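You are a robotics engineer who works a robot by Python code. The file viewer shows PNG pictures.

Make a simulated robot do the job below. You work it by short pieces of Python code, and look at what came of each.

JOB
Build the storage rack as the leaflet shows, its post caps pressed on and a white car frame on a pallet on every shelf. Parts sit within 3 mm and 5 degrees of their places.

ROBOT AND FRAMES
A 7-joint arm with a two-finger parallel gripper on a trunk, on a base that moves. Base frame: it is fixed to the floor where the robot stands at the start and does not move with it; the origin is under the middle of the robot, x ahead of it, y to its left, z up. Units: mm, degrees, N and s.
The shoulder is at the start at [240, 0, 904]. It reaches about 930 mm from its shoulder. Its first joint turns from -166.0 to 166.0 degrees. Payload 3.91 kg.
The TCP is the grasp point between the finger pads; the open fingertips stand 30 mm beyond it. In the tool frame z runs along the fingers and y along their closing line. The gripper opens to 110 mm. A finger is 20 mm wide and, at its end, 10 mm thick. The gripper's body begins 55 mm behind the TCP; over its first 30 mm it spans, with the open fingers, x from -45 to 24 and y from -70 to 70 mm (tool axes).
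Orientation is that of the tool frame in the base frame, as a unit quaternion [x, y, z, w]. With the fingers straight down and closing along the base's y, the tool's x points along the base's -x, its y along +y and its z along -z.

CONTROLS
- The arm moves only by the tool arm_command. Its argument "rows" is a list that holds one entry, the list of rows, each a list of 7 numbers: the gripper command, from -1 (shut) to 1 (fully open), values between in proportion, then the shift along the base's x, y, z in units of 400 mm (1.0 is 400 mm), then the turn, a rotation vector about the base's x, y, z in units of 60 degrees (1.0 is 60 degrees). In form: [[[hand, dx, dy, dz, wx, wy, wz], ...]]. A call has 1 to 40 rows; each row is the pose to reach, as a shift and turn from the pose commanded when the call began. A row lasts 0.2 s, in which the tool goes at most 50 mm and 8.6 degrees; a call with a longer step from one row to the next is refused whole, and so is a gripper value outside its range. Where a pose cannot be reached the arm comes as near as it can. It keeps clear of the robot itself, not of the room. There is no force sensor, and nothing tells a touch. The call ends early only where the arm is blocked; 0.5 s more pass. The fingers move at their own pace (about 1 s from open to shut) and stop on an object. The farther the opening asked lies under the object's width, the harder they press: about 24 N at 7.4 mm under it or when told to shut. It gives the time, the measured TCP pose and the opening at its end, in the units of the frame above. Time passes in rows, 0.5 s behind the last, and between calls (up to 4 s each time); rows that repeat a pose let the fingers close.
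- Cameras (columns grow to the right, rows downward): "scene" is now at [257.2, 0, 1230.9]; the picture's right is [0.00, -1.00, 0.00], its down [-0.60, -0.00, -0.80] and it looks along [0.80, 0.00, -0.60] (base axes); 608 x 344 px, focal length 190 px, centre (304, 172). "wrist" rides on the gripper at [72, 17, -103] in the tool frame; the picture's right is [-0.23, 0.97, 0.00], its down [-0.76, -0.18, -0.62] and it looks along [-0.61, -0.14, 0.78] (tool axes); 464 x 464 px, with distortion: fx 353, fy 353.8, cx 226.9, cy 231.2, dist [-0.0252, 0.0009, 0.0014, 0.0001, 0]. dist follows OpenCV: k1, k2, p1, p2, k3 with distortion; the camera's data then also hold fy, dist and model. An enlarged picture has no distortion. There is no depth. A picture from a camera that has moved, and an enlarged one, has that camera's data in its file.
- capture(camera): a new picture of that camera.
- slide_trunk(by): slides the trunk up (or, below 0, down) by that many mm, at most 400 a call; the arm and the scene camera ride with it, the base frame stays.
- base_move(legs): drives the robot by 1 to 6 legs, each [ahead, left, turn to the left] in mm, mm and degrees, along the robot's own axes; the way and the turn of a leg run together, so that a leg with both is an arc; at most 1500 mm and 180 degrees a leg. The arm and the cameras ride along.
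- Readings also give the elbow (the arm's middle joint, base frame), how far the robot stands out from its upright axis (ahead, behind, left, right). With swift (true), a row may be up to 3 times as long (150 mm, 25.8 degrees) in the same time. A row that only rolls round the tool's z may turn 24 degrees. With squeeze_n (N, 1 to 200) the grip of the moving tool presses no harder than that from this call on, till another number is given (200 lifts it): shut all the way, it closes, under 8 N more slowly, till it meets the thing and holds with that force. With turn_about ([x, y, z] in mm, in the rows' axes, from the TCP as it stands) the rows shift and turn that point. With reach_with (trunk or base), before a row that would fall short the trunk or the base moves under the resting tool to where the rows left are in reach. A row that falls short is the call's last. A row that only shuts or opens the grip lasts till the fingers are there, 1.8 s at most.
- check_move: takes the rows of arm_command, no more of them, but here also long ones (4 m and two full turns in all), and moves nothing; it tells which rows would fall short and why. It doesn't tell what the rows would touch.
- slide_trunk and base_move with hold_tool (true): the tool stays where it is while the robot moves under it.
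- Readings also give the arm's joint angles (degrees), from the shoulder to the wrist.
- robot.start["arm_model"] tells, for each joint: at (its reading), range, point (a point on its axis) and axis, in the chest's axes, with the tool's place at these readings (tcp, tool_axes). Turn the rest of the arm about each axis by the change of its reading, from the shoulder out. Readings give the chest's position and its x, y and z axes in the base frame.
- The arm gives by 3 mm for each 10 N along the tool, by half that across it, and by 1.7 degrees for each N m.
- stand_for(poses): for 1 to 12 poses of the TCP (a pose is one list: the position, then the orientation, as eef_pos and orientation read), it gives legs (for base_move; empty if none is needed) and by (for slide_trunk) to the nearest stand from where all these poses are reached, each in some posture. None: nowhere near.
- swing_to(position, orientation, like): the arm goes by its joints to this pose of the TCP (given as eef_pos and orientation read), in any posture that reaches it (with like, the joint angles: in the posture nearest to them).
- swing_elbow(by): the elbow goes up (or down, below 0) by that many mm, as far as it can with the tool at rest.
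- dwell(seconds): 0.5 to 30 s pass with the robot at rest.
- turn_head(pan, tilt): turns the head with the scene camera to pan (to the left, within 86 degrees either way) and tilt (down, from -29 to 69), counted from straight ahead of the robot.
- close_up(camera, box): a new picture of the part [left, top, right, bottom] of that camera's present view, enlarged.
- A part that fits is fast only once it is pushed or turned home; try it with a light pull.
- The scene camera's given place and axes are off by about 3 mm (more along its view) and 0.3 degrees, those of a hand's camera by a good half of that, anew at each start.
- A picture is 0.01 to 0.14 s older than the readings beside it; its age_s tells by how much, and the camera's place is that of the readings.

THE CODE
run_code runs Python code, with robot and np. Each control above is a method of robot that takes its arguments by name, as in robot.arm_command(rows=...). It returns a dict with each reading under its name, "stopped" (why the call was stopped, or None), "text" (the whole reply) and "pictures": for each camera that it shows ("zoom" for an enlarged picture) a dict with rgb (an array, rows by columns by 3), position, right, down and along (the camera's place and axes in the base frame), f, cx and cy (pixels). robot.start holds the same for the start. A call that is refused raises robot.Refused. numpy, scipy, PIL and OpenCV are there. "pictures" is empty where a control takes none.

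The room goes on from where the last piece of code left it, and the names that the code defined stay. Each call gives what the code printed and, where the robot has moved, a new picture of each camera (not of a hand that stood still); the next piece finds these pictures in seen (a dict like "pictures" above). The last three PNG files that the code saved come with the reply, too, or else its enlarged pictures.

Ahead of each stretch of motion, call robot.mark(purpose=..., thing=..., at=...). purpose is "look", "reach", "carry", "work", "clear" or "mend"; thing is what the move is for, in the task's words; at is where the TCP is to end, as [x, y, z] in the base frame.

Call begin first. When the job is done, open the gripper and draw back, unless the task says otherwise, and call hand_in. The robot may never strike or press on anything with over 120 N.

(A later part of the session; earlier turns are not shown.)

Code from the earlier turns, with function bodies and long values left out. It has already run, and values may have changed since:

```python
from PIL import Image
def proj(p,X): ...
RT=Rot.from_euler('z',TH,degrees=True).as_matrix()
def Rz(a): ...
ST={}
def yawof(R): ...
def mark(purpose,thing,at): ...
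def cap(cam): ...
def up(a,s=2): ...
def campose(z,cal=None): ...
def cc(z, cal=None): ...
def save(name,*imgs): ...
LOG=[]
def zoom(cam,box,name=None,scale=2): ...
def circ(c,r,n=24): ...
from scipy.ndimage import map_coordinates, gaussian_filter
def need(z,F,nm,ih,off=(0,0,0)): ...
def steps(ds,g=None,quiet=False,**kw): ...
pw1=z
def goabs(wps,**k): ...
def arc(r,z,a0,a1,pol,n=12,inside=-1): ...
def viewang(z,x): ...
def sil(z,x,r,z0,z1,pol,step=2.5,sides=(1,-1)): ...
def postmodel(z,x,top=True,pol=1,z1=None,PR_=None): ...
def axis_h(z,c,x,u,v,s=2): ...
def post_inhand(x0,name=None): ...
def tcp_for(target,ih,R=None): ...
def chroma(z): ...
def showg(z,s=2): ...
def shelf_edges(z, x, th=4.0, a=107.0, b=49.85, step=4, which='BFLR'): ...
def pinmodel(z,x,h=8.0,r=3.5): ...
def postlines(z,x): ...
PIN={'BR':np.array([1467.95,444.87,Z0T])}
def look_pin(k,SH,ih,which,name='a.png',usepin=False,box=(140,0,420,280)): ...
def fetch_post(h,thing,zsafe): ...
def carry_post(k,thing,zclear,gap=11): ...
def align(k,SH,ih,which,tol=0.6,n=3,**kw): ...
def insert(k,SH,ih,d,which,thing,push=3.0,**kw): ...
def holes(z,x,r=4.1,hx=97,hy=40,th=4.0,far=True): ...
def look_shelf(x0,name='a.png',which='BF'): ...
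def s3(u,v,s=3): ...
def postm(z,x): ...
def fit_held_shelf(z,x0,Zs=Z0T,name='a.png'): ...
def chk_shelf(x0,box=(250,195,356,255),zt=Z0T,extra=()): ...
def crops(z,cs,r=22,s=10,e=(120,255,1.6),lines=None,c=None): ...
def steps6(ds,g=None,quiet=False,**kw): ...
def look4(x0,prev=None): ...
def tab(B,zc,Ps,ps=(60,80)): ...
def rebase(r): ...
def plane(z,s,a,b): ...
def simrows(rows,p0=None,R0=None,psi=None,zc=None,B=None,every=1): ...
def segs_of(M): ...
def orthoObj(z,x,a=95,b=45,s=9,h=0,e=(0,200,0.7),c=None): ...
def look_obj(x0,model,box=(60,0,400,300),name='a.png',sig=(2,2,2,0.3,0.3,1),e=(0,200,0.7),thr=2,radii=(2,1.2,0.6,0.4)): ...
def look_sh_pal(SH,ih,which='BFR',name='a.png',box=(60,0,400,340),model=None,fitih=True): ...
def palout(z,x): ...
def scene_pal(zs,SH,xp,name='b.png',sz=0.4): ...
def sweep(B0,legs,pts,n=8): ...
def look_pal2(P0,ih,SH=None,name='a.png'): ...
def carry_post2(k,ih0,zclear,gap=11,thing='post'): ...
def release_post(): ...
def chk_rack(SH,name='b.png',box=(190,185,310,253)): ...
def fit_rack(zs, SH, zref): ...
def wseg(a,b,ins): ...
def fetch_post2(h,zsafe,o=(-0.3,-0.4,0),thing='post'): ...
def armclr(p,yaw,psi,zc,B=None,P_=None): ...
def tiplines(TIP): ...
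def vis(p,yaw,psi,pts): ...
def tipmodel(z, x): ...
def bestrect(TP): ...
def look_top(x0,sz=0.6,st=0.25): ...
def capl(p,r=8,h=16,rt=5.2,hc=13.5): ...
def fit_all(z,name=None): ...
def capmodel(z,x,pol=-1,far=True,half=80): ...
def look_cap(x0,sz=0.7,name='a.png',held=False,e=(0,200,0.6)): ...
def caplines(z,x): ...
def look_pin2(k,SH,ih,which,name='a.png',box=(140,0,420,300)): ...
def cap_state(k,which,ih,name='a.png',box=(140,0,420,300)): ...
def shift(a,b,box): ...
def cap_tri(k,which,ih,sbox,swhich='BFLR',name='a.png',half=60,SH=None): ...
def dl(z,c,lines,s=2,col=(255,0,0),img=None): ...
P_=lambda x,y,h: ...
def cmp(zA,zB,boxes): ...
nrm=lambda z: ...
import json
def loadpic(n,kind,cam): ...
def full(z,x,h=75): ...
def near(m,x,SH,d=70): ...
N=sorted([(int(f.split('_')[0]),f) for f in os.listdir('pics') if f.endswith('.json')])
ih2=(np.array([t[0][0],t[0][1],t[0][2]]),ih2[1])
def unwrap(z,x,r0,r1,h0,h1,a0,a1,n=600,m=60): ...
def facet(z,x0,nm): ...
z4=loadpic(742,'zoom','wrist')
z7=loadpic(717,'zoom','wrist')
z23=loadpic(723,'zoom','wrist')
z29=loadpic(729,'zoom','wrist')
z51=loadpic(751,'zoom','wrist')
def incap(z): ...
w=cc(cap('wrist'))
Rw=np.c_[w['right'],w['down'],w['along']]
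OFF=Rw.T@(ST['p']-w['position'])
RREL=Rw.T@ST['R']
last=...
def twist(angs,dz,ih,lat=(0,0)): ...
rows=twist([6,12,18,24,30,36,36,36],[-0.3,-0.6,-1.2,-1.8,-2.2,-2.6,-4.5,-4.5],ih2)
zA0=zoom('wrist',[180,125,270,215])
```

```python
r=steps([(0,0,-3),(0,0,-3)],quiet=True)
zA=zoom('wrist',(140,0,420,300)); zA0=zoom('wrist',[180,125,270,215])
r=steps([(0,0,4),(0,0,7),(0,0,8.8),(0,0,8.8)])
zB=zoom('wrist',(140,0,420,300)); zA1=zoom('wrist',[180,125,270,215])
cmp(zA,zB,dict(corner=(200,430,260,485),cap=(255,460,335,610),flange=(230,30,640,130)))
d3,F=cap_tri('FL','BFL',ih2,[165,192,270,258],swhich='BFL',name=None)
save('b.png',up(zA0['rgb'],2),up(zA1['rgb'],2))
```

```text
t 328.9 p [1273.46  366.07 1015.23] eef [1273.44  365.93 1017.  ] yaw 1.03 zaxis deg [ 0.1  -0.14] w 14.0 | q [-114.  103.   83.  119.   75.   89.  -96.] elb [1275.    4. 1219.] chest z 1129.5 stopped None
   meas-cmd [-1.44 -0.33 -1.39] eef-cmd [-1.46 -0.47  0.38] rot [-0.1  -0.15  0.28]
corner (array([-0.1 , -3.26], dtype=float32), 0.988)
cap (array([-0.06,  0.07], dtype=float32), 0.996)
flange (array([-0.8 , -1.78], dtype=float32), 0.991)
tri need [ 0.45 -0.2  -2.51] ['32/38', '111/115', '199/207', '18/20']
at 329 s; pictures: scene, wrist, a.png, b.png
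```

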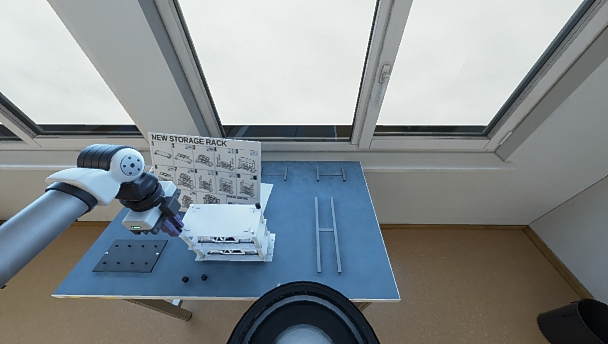

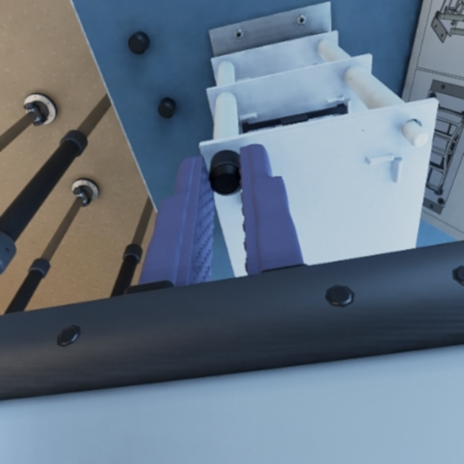

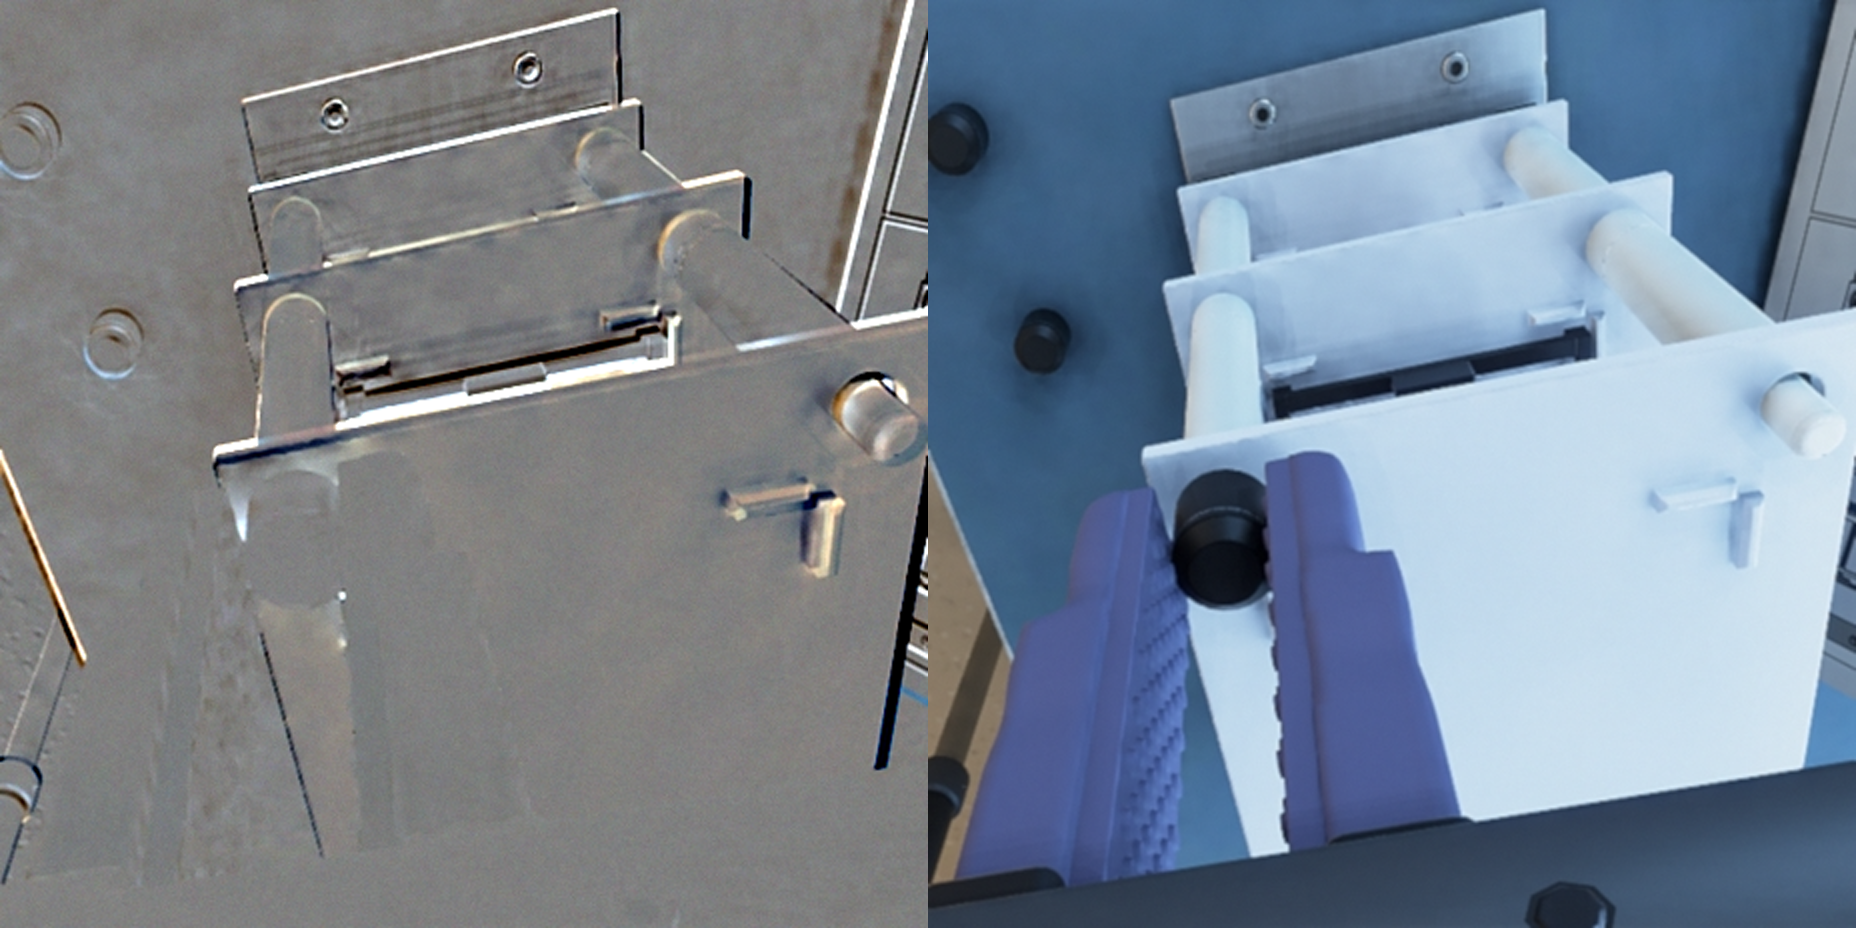

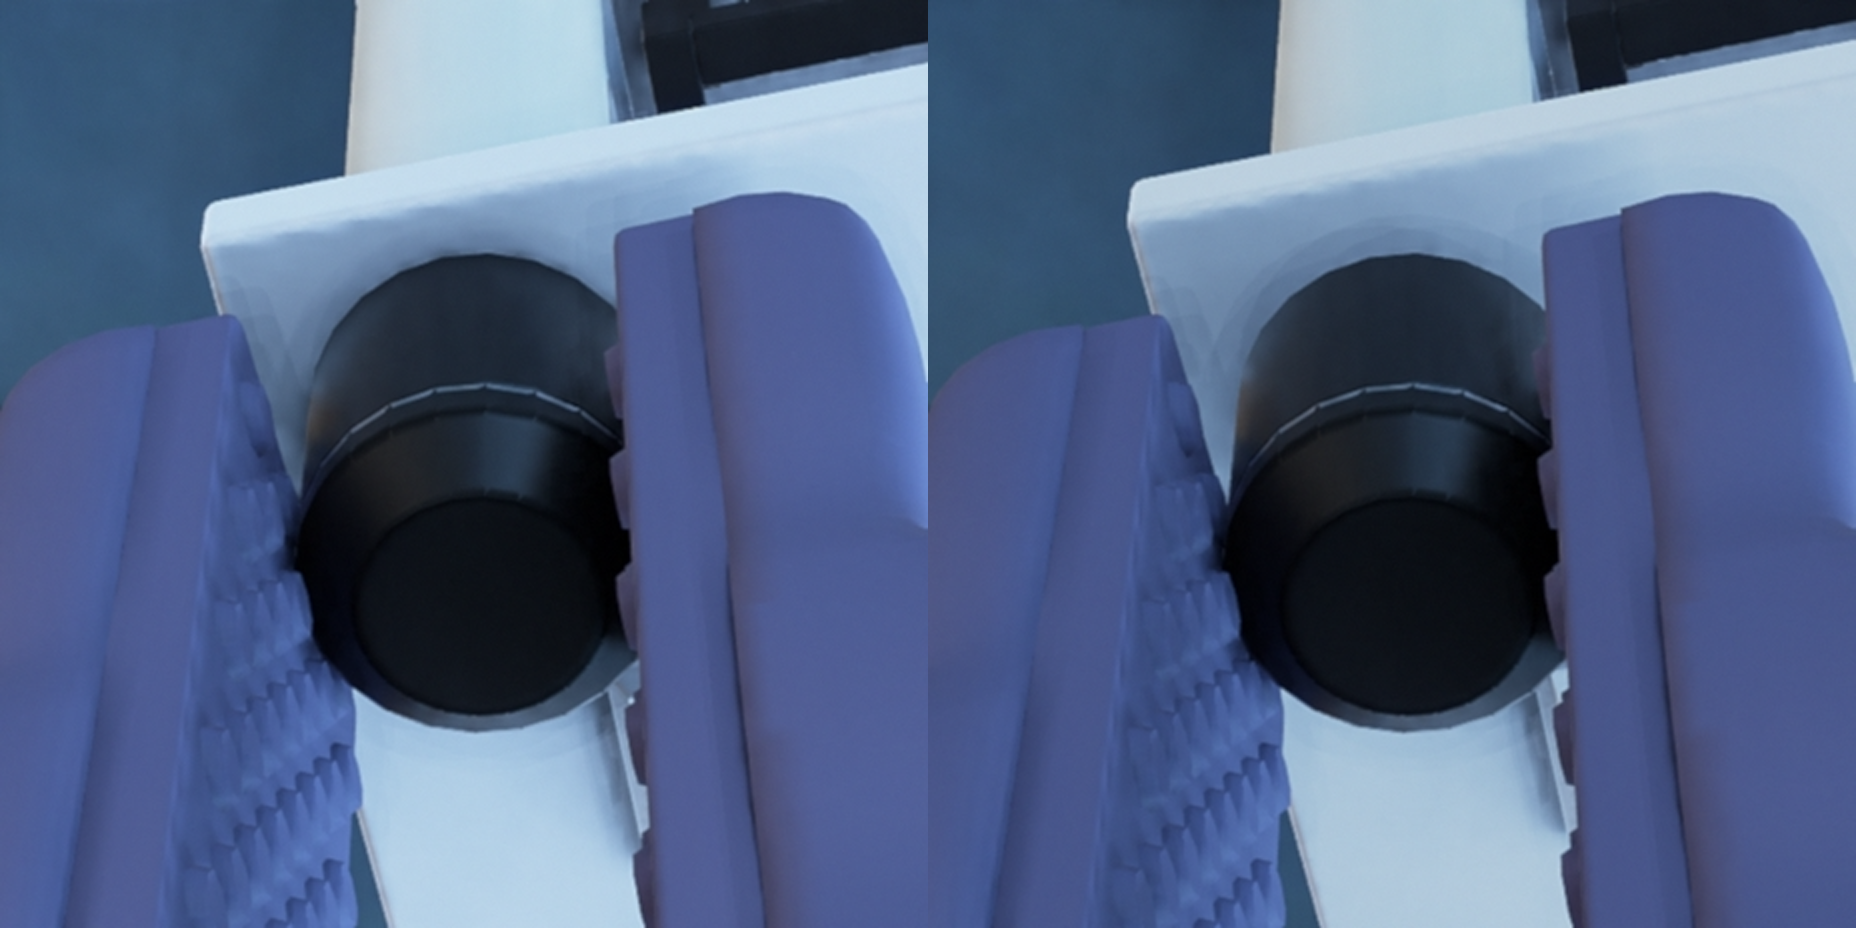

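```python
w0=cc(cap('wrist'))
ims=[]
for P in ((1273.5,365.3,905),(1273.5,445,905),(1273.2,445.3,985)):
    c=proj(w0,np.array(P,float))[0]; z=zoom('wrist',[c[0]-20,c[1]-20,c[0]+20,c[1]+20]); g=z['rgb'].astype(float).mean(2); g=g-gaussian_filter(g,14); ims.append(np.repeat(np.clip(128+g*14,0,255).astype(np.uint8)[...,None],3,2))
save('a.png',*ims)
g=pw1['rgb'].astype(float).mean(2); g=g-gaussian_filter(g,4); save('b.png',up(np.repeat(np.clip(128+g*12,0,255).astype(np.uint8)[60:,150:,None],3,2),3))
```

```text
at 329 s; pictures: a.png, b.png
```

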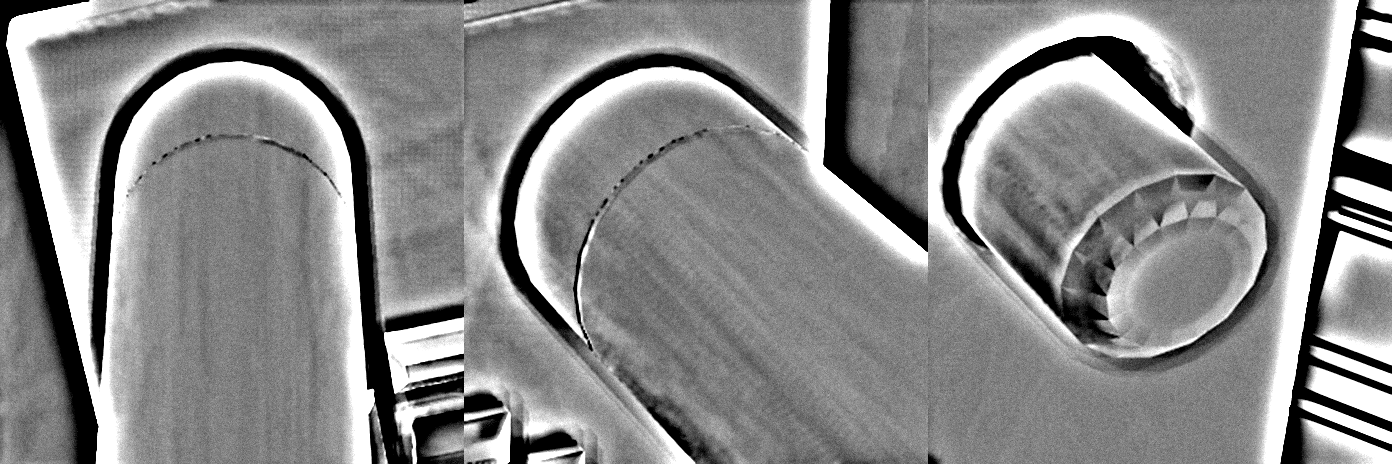

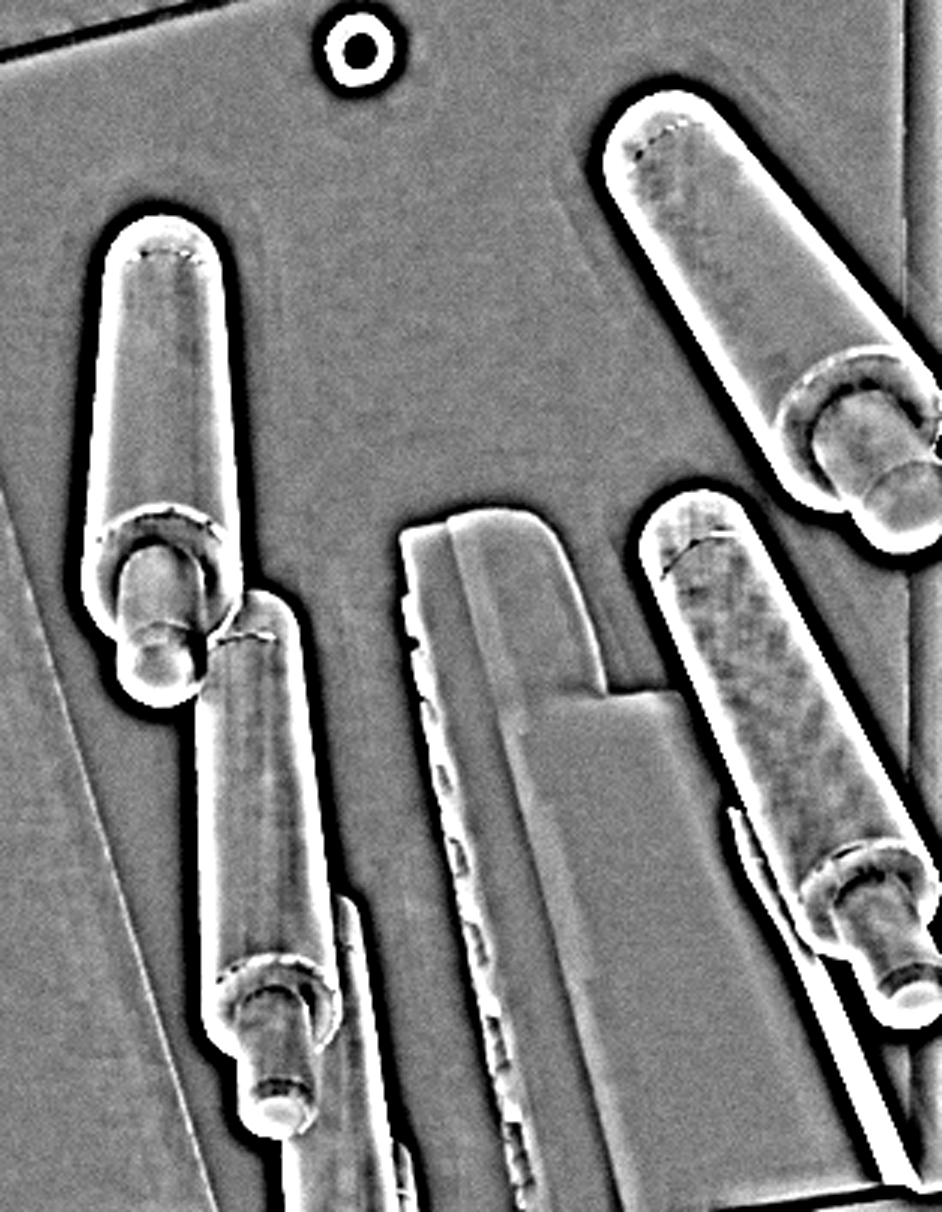

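```python
mark('mend','post cap',(1273.5,365.5,1013))
r=steps(twist([0,0,-4,-8,-11],[5,11,14,12,10.3],ih2))
def pinview(k,which,ih,sbox,swhich,dp=(0,0)):
    d3,F=cap_tri(k,which,ih,sbox,swhich=swhich,name=None)
    zc_,zw,zs,z2=[it[0] for it in F['_items']]; P=PIN[k]+[*dp,0]
    cw=proj(cc(cap('wrist')),P+[0,0,4])[0]; zp=zoom('wrist',[cw[0]-25,cw[1]-25,cw[0]+25,cw[1]+25])
    save('a.png',dl(zp,F['_cam'](zp),[circ(P,3.5),circ(P+[0,0,10],3.5)],col=(255,0,0)))
    save('b.png',dl(z2,F['_cam'](z2),[circ(P,3.5),circ(P+[0,0,10],3.5)],s=2,col=(255,0,0)))
    return d3,F
d3,F=pinview('FL','BFL',ih2,[165,192,270,258],'BFL')
```

```text
t 330.3 p [1273.81  367.3  1026.78] eef [1272.83  367.09 1027.2 ] yaw -9.74 zaxis deg [ 0.23 -0.1 ] w 14.0 | q [-113.  103.   82.  119.   74.   91.  -86.] elb [1272.    6. 1215.] chest z 1129.6 stopped None
   meas-cmd [-1.02  1.07 -0.14] eef-cmd [-1.99  0.85  0.28] rot [-0.07 -0.28  0.51]
tri need [  0.49  -1.44 -13.03] ['36/38', '120/120', '206/216', '24/25']
at 330 s; pictures: scene, wrist, a.png, b.png
```

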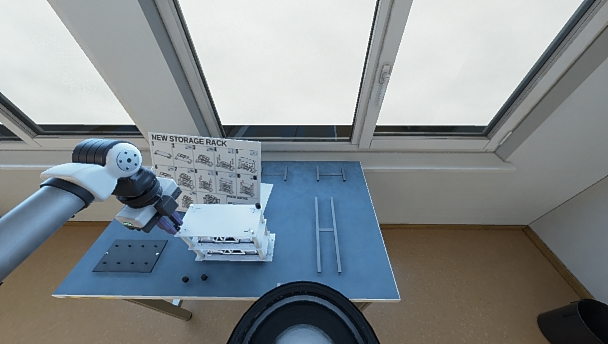

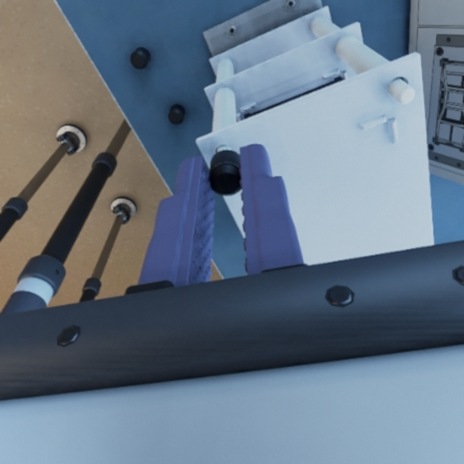

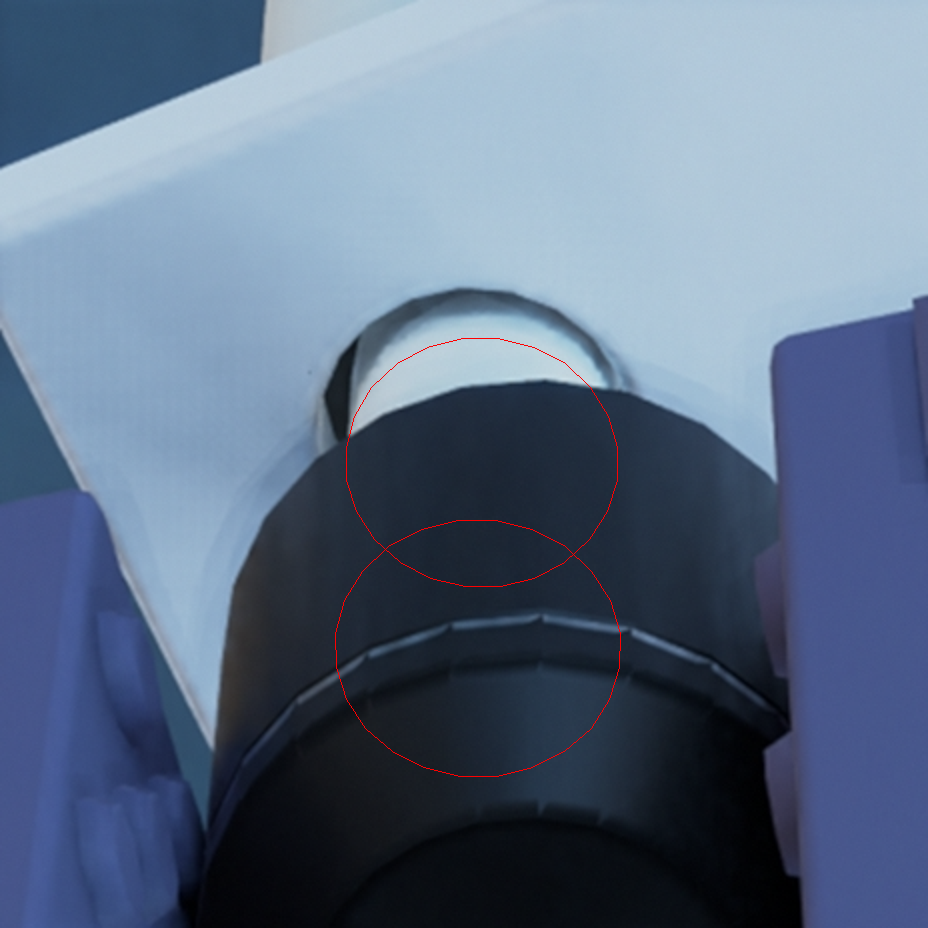

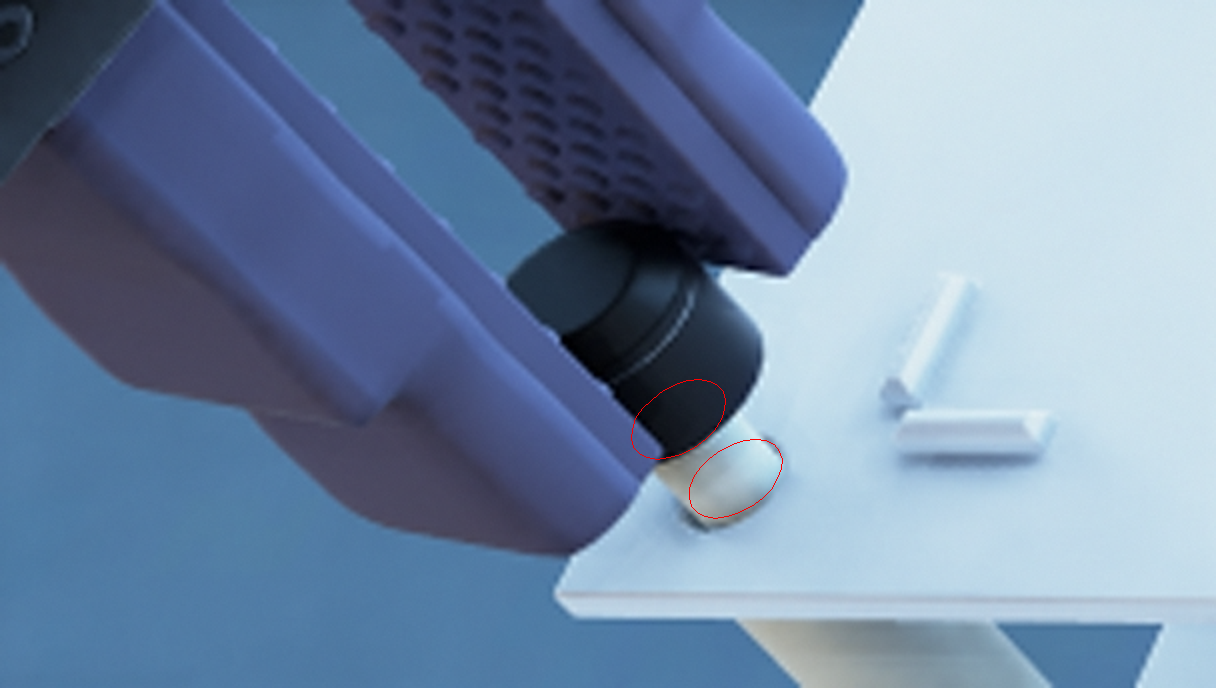

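```python
PIN['FL']=PIN['FL']+[-0.5,0,0]
r=steps([(0,-1.0,-1.0)])
d3,F=cap_tri('FL','BFL',ih2,[165,192,270,258],swhich='BFL',name='b.png')
```

```text
t 330.8 p [1274.2   364.89 1026.35] eef [1272.5   364.99 1026.6 ] yaw -9.49 zaxis deg [ 0.11 -0.13] w 14.0 | q [-114.  103.   82.  119.   74.   91.  -86.] elb [1273.    4. 1217.] chest z 1129.6 stopped None
   meas-cmd [-0.63 -0.34  0.43] eef-cmd [-2.32 -0.25  0.68] rot [-0.1  -0.16  0.76]
tri need [  0.08   0.61 -12.04] ['37/37', '92/95', '199/210', '23/26']
at 331 s; pictures: scene, wrist, b.png
```

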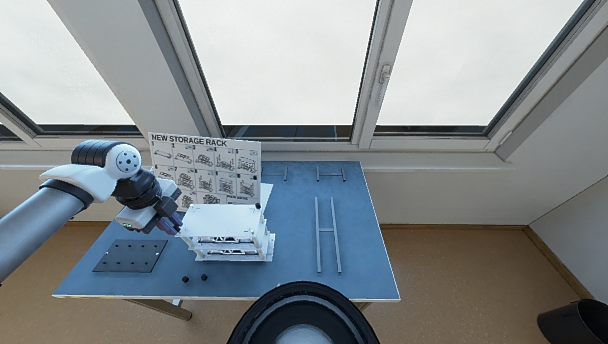

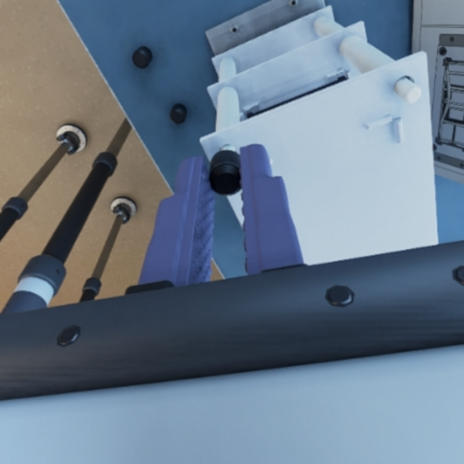

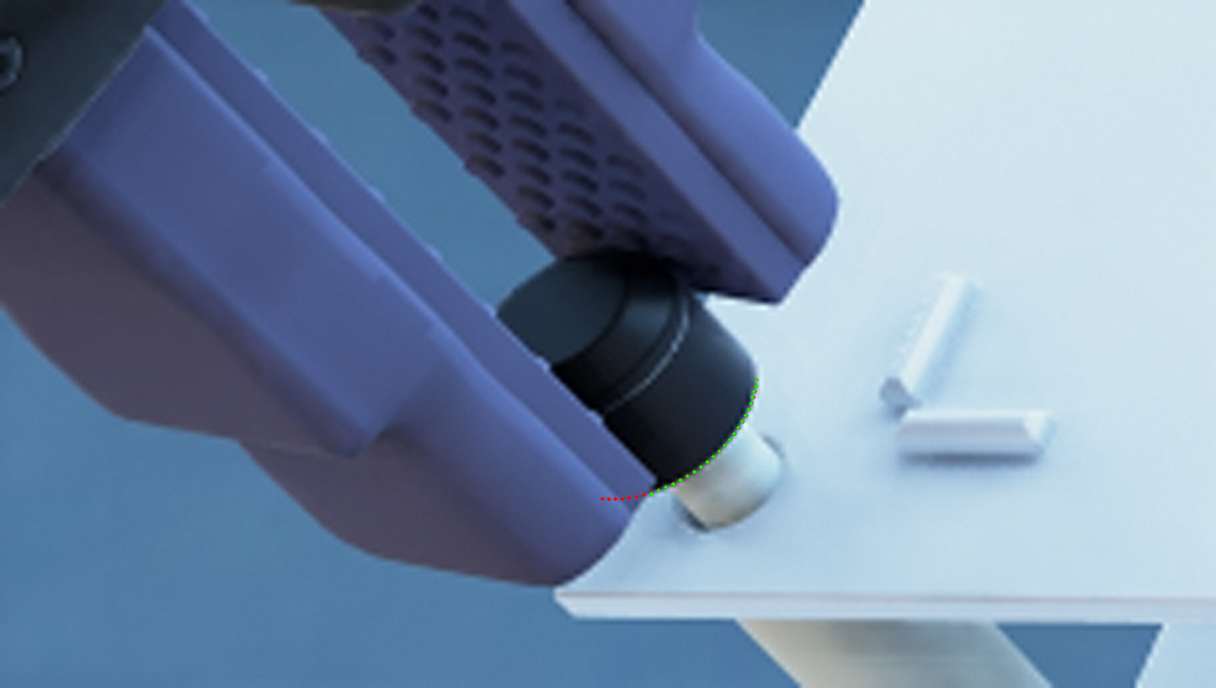

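```python
mark('work','post cap',(1273.5,365.5,1013))
r=steps([(0,0.15,-0.7),(0,0.2,-1.4),(0,0.2,-2.1),(0,0.2,-2.8),(0,0.2,-3.5)])
d3,F=pinview('FL','BFL',ih2,[165,192,270,258],'BFL')
```

```text
t 332.1 p [1274.12  363.93 1022.81] eef [1272.58  364.68 1022.9 ] yaw -9.60 zaxis deg [ 0.09 -0.08] w 14.0 | q [-114.  103.   82.  119.   75.   91.  -86.] elb [1271.    7. 1215.] chest z 1129.6 stopped None
   meas-cmd [-0.7  -1.51  0.39] eef-cmd [-2.25 -0.75  0.48] rot [-0.05 -0.14  0.65]
tri need [ 0.17  0.58 -8.87] ['35/37', '93/95', '199/211', '23/26']
at 332 s; pictures: scene, wrist, a.png, b.png
```

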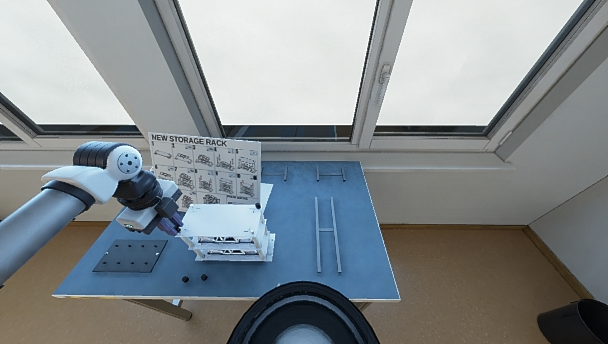

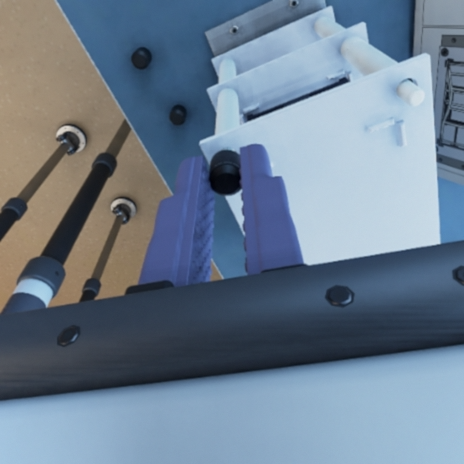

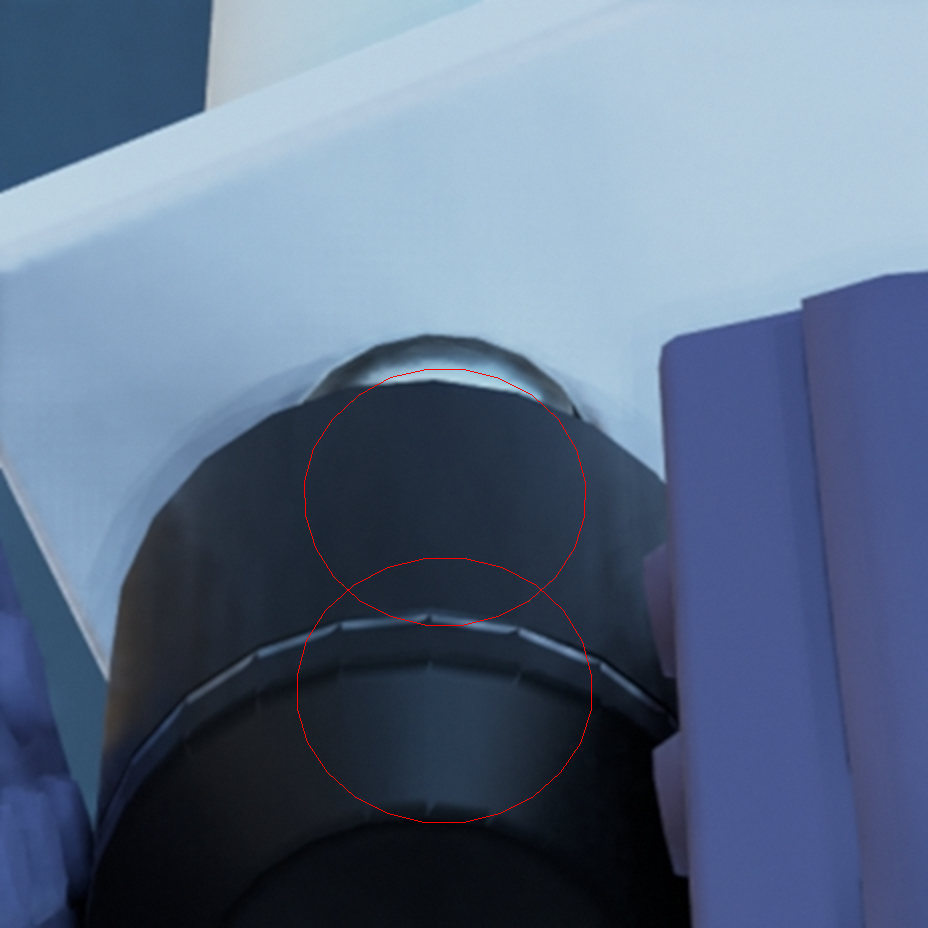

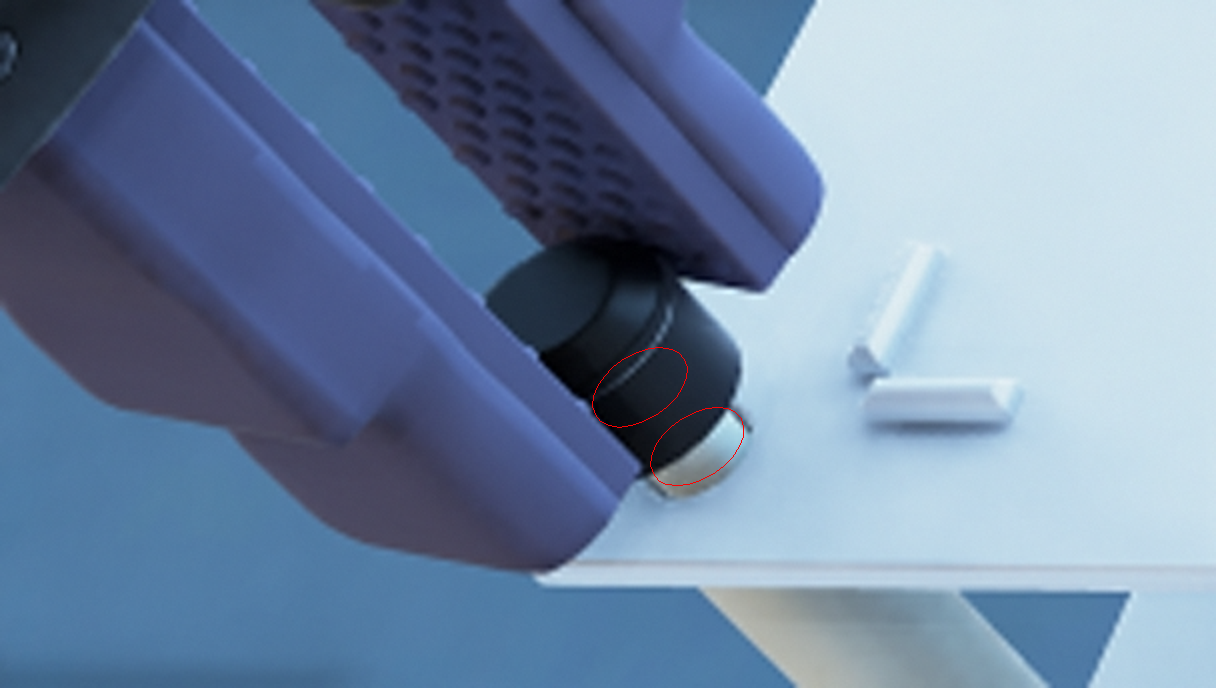

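```python
r=steps([(0,0,-2),(0,0,-4),(0,0,-6),(0,0,-8),(0,0,-10),(0,0,-11.8)])
d3,F=cap_tri('FL','BFL',ih2,[165,192,270,258],swhich='BFL',name='b.png')
zA0=zoom('wrist',[180,125,270,215]); save('a.png',up(zA0['rgb'],2))
```

```text
t 333.5 p [1273.53  365.53 1013.76] eef [1272.7   363.93 1014.5 ] yaw -9.65 zaxis deg [-0.03 -0.08] w 14.0 | q [-114.  102.   83.  120.   76.   90.  -86.] elb [1272.    4. 1211.] chest z 1129.9 stopped None
   meas-cmd [-1.29  0.09  3.14] eef-cmd [-2.13 -1.51  3.88] rot [-0.05 -0.02  0.6 ]
tri need [-0.02  0.65  0.02] ['37/37', '89/92', '191/203', '23/24']
at 334 s; pictures: scene, wrist, b.png, a.png
```

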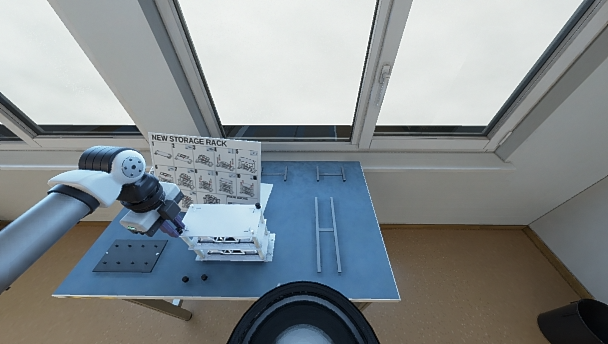

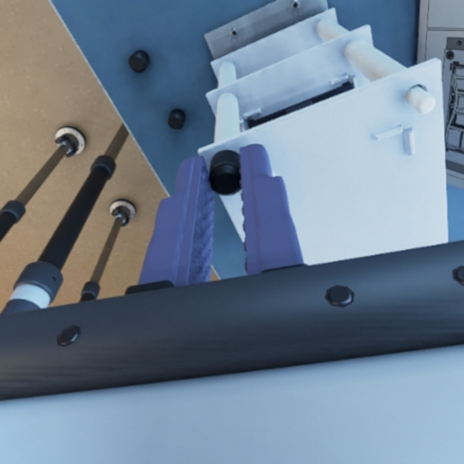

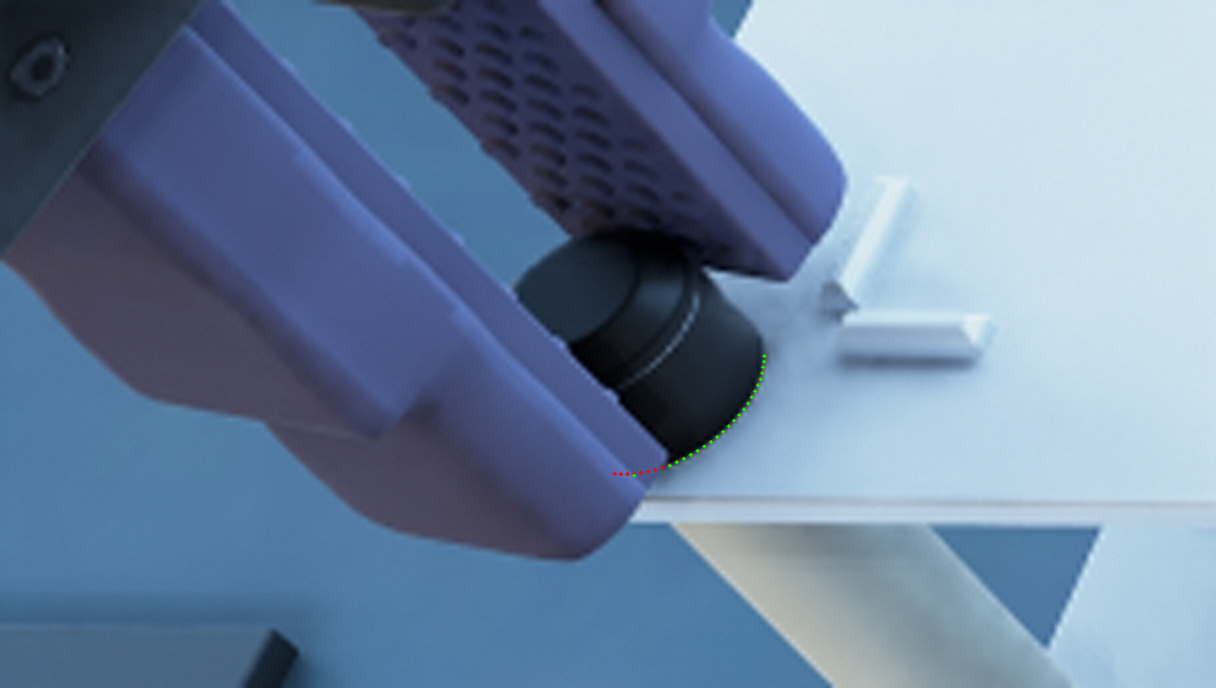

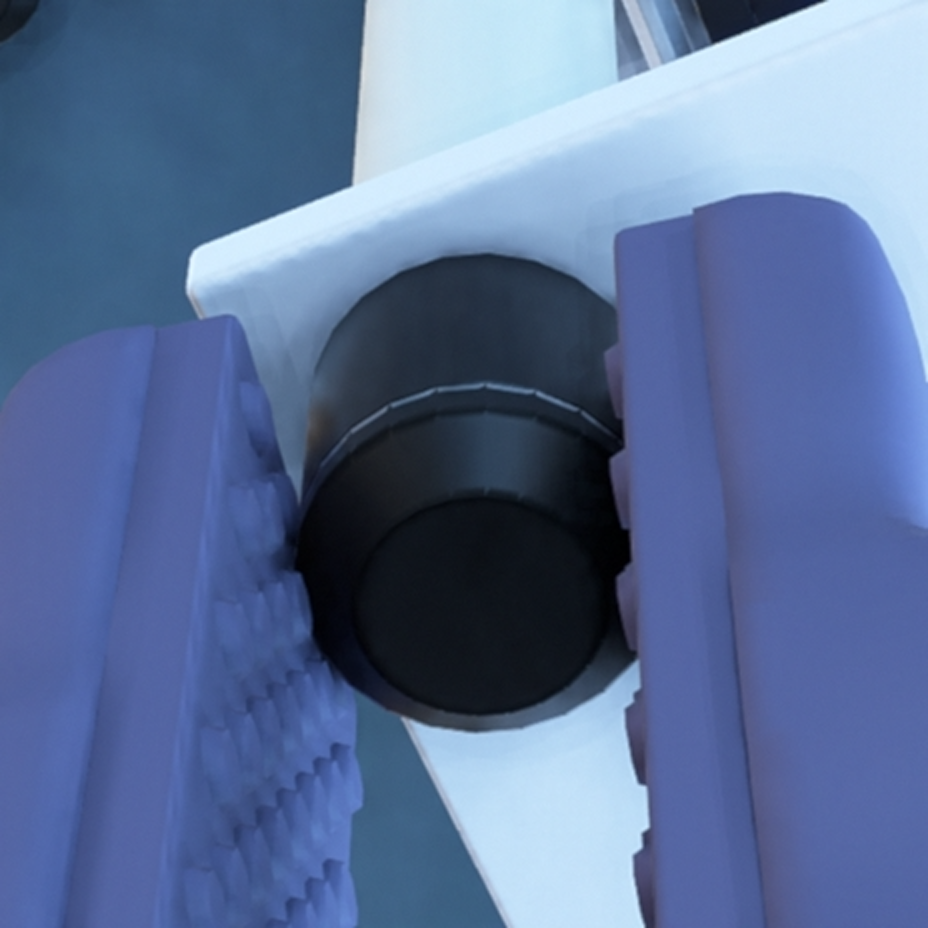

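```python
r=steps([(0,0,-2),(0,0,-4),(0,0,-4)],quiet=True)
zA=zoom('wrist',(140,0,420,300)); zA0=zoom('wrist',[180,125,270,215])
d3,F=cap_tri('FL','BFL',ih2,[165,192,270,258],swhich='BFL',name=None)
r=steps([(0,0,4),(0,0,7),(0,0,9),(0,0,9)])
zB=zoom('wrist',(140,0,420,300)); zA1=zoom('wrist',[180,125,270,215])
cmp(zA,zB,dict(corner=(190,440,260,490),cap=(255,460,335,610),flange=(200,30,560,180)))
d3,F=cap_tri('FL','BFL',ih2,[165,192,270,258],swhich='BFL',name=None)
save('a.png',up(zA0['rgb'],2),up(zA1['rgb'],2))
```

```text
tri need [-0.02  0.65  0.04] ['37/37', '89/91', '198/205', '24/24']
t 335.1 p [1274.21  365.28 1014.66] eef [1274.63  364.79 1016.4 ] yaw -9.68 zaxis deg [ 0.22 -0.08] w 14.0 | q [-114.  102.   83.  119.   76.   90.  -86.] elb [1272.    2. 1211.] chest z 1129.5 stopped None
   meas-cmd [-0.62 -0.15 -0.96] eef-cmd [-0.19 -0.64  0.78] rot [-0.05 -0.27  0.57]
corner (array([ 0.39, -1.59], dtype=float32), 0.976)
cap (array([-0.16,  0.08], dtype=float32), 0.997)
flange (array([ 1.16, -2.9 ], dtype=float32), 0.996)
tri need [-0.07  0.75 -0.86] ['37/37', '92/92', '190/202', '24/24']
at 335 s; pictures: scene, wrist, a.png
```

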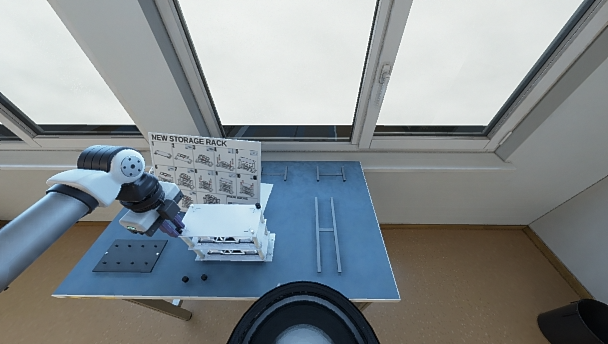

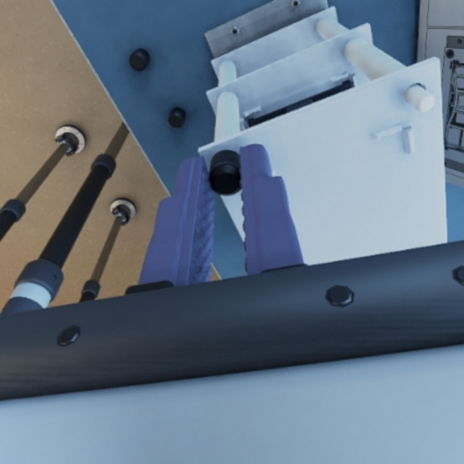

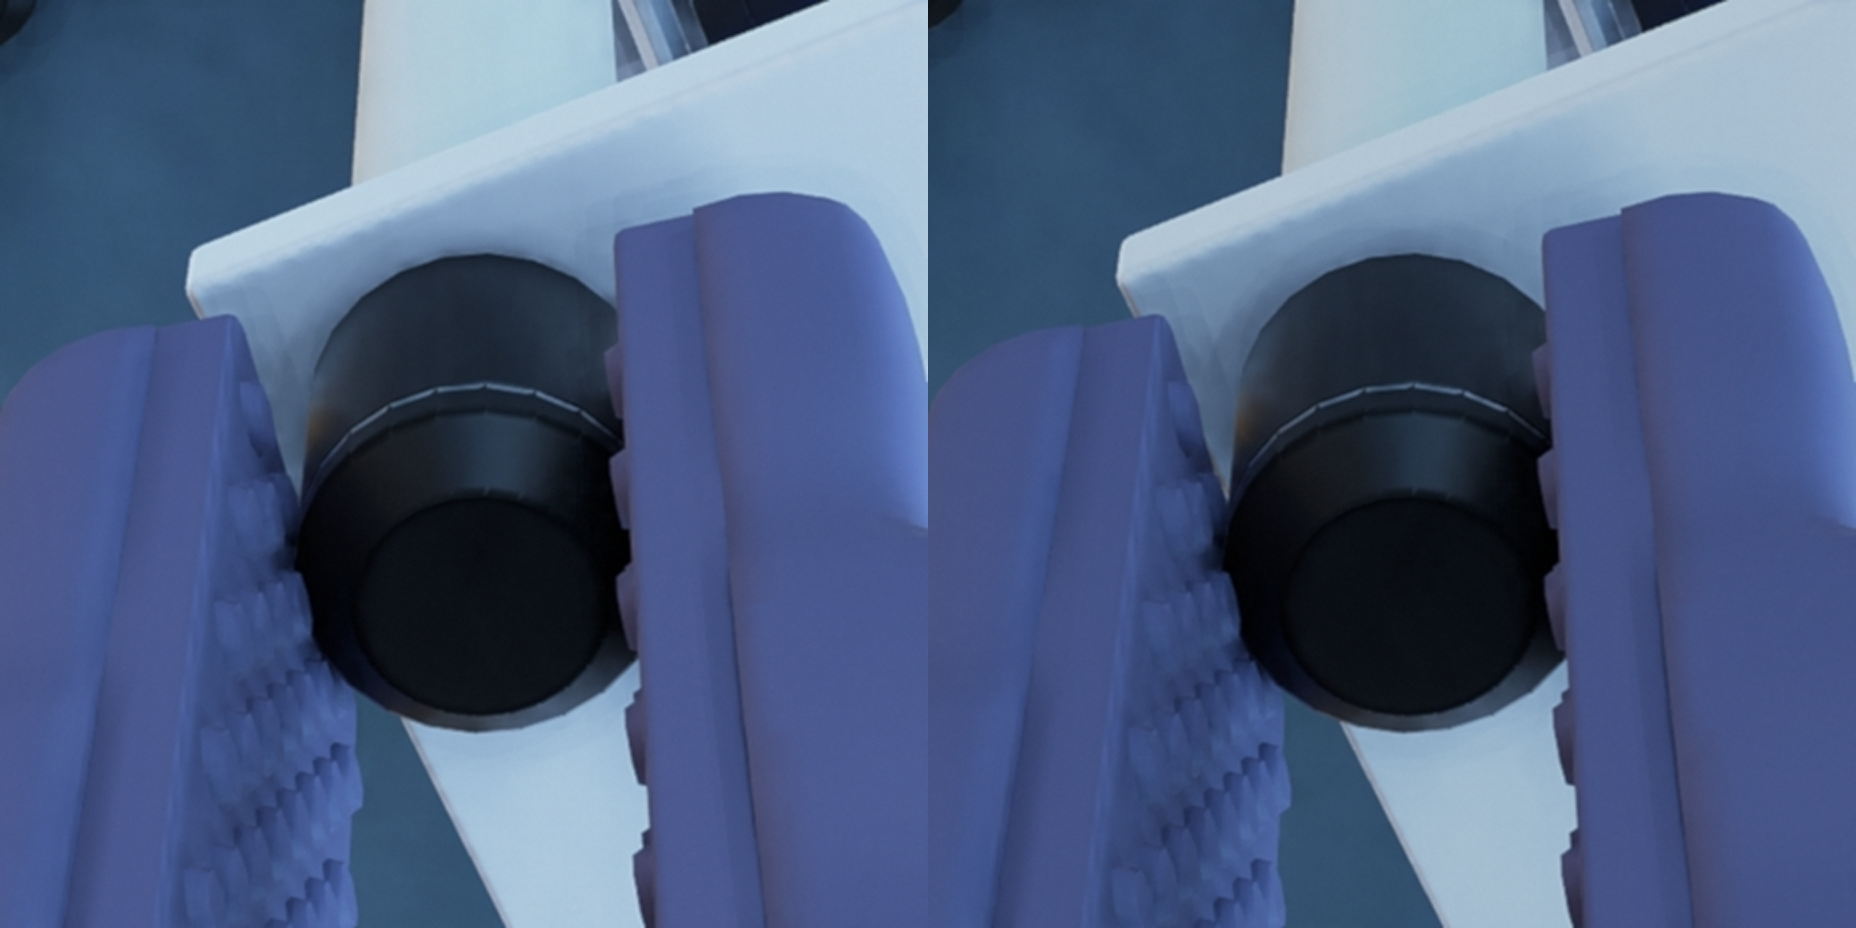

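```python
zA=zB; zA0=zA1
r=steps([(0,0,1.5),(0,0,1.5)])
zB=zoom('wrist',(140,0,420,300)); zA1=zoom('wrist',[180,125,270,215])
cmp(zA,zB,dict(corner=(190,440,260,490),cap=(255,460,335,610),flange=(200,30,560,180)))
d3,F=cap_tri('FL','BFL',ih2,[165,192,270,258],swhich='BFL',name=None)
save('b.png',up(zA0['rgb'],2),up(zA1['rgb'],2))
```

```text
t 335.7 p [1275.53  364.21 1016.8 ] eef [1274.65  364.21 1017.4 ] yaw -9.53 zaxis deg [ 0.18 -0.25] w 14.0 | q [-114.  102.   83.  120.   75.   90.  -86.] elb [1272.    7. 1211.] chest z 1129.6 stopped None
   meas-cmd [ 0.7  -1.22 -0.31] eef-cmd [-0.18 -1.22  0.28] rot [-0.22 -0.23  0.72]
corner (array([-0.81, -3.05], dtype=float32), 0.989)
cap (array([-0.13,  0.09], dtype=float32), 0.996)
flange (array([-0.67, -2.63], dtype=float32), 0.998)
tri need [-2.65  0.02 -4.61] ['37/38', '19/24', '197/207', '5/9']
at 336 s; pictures: scene, wrist, a.png, b.png
```

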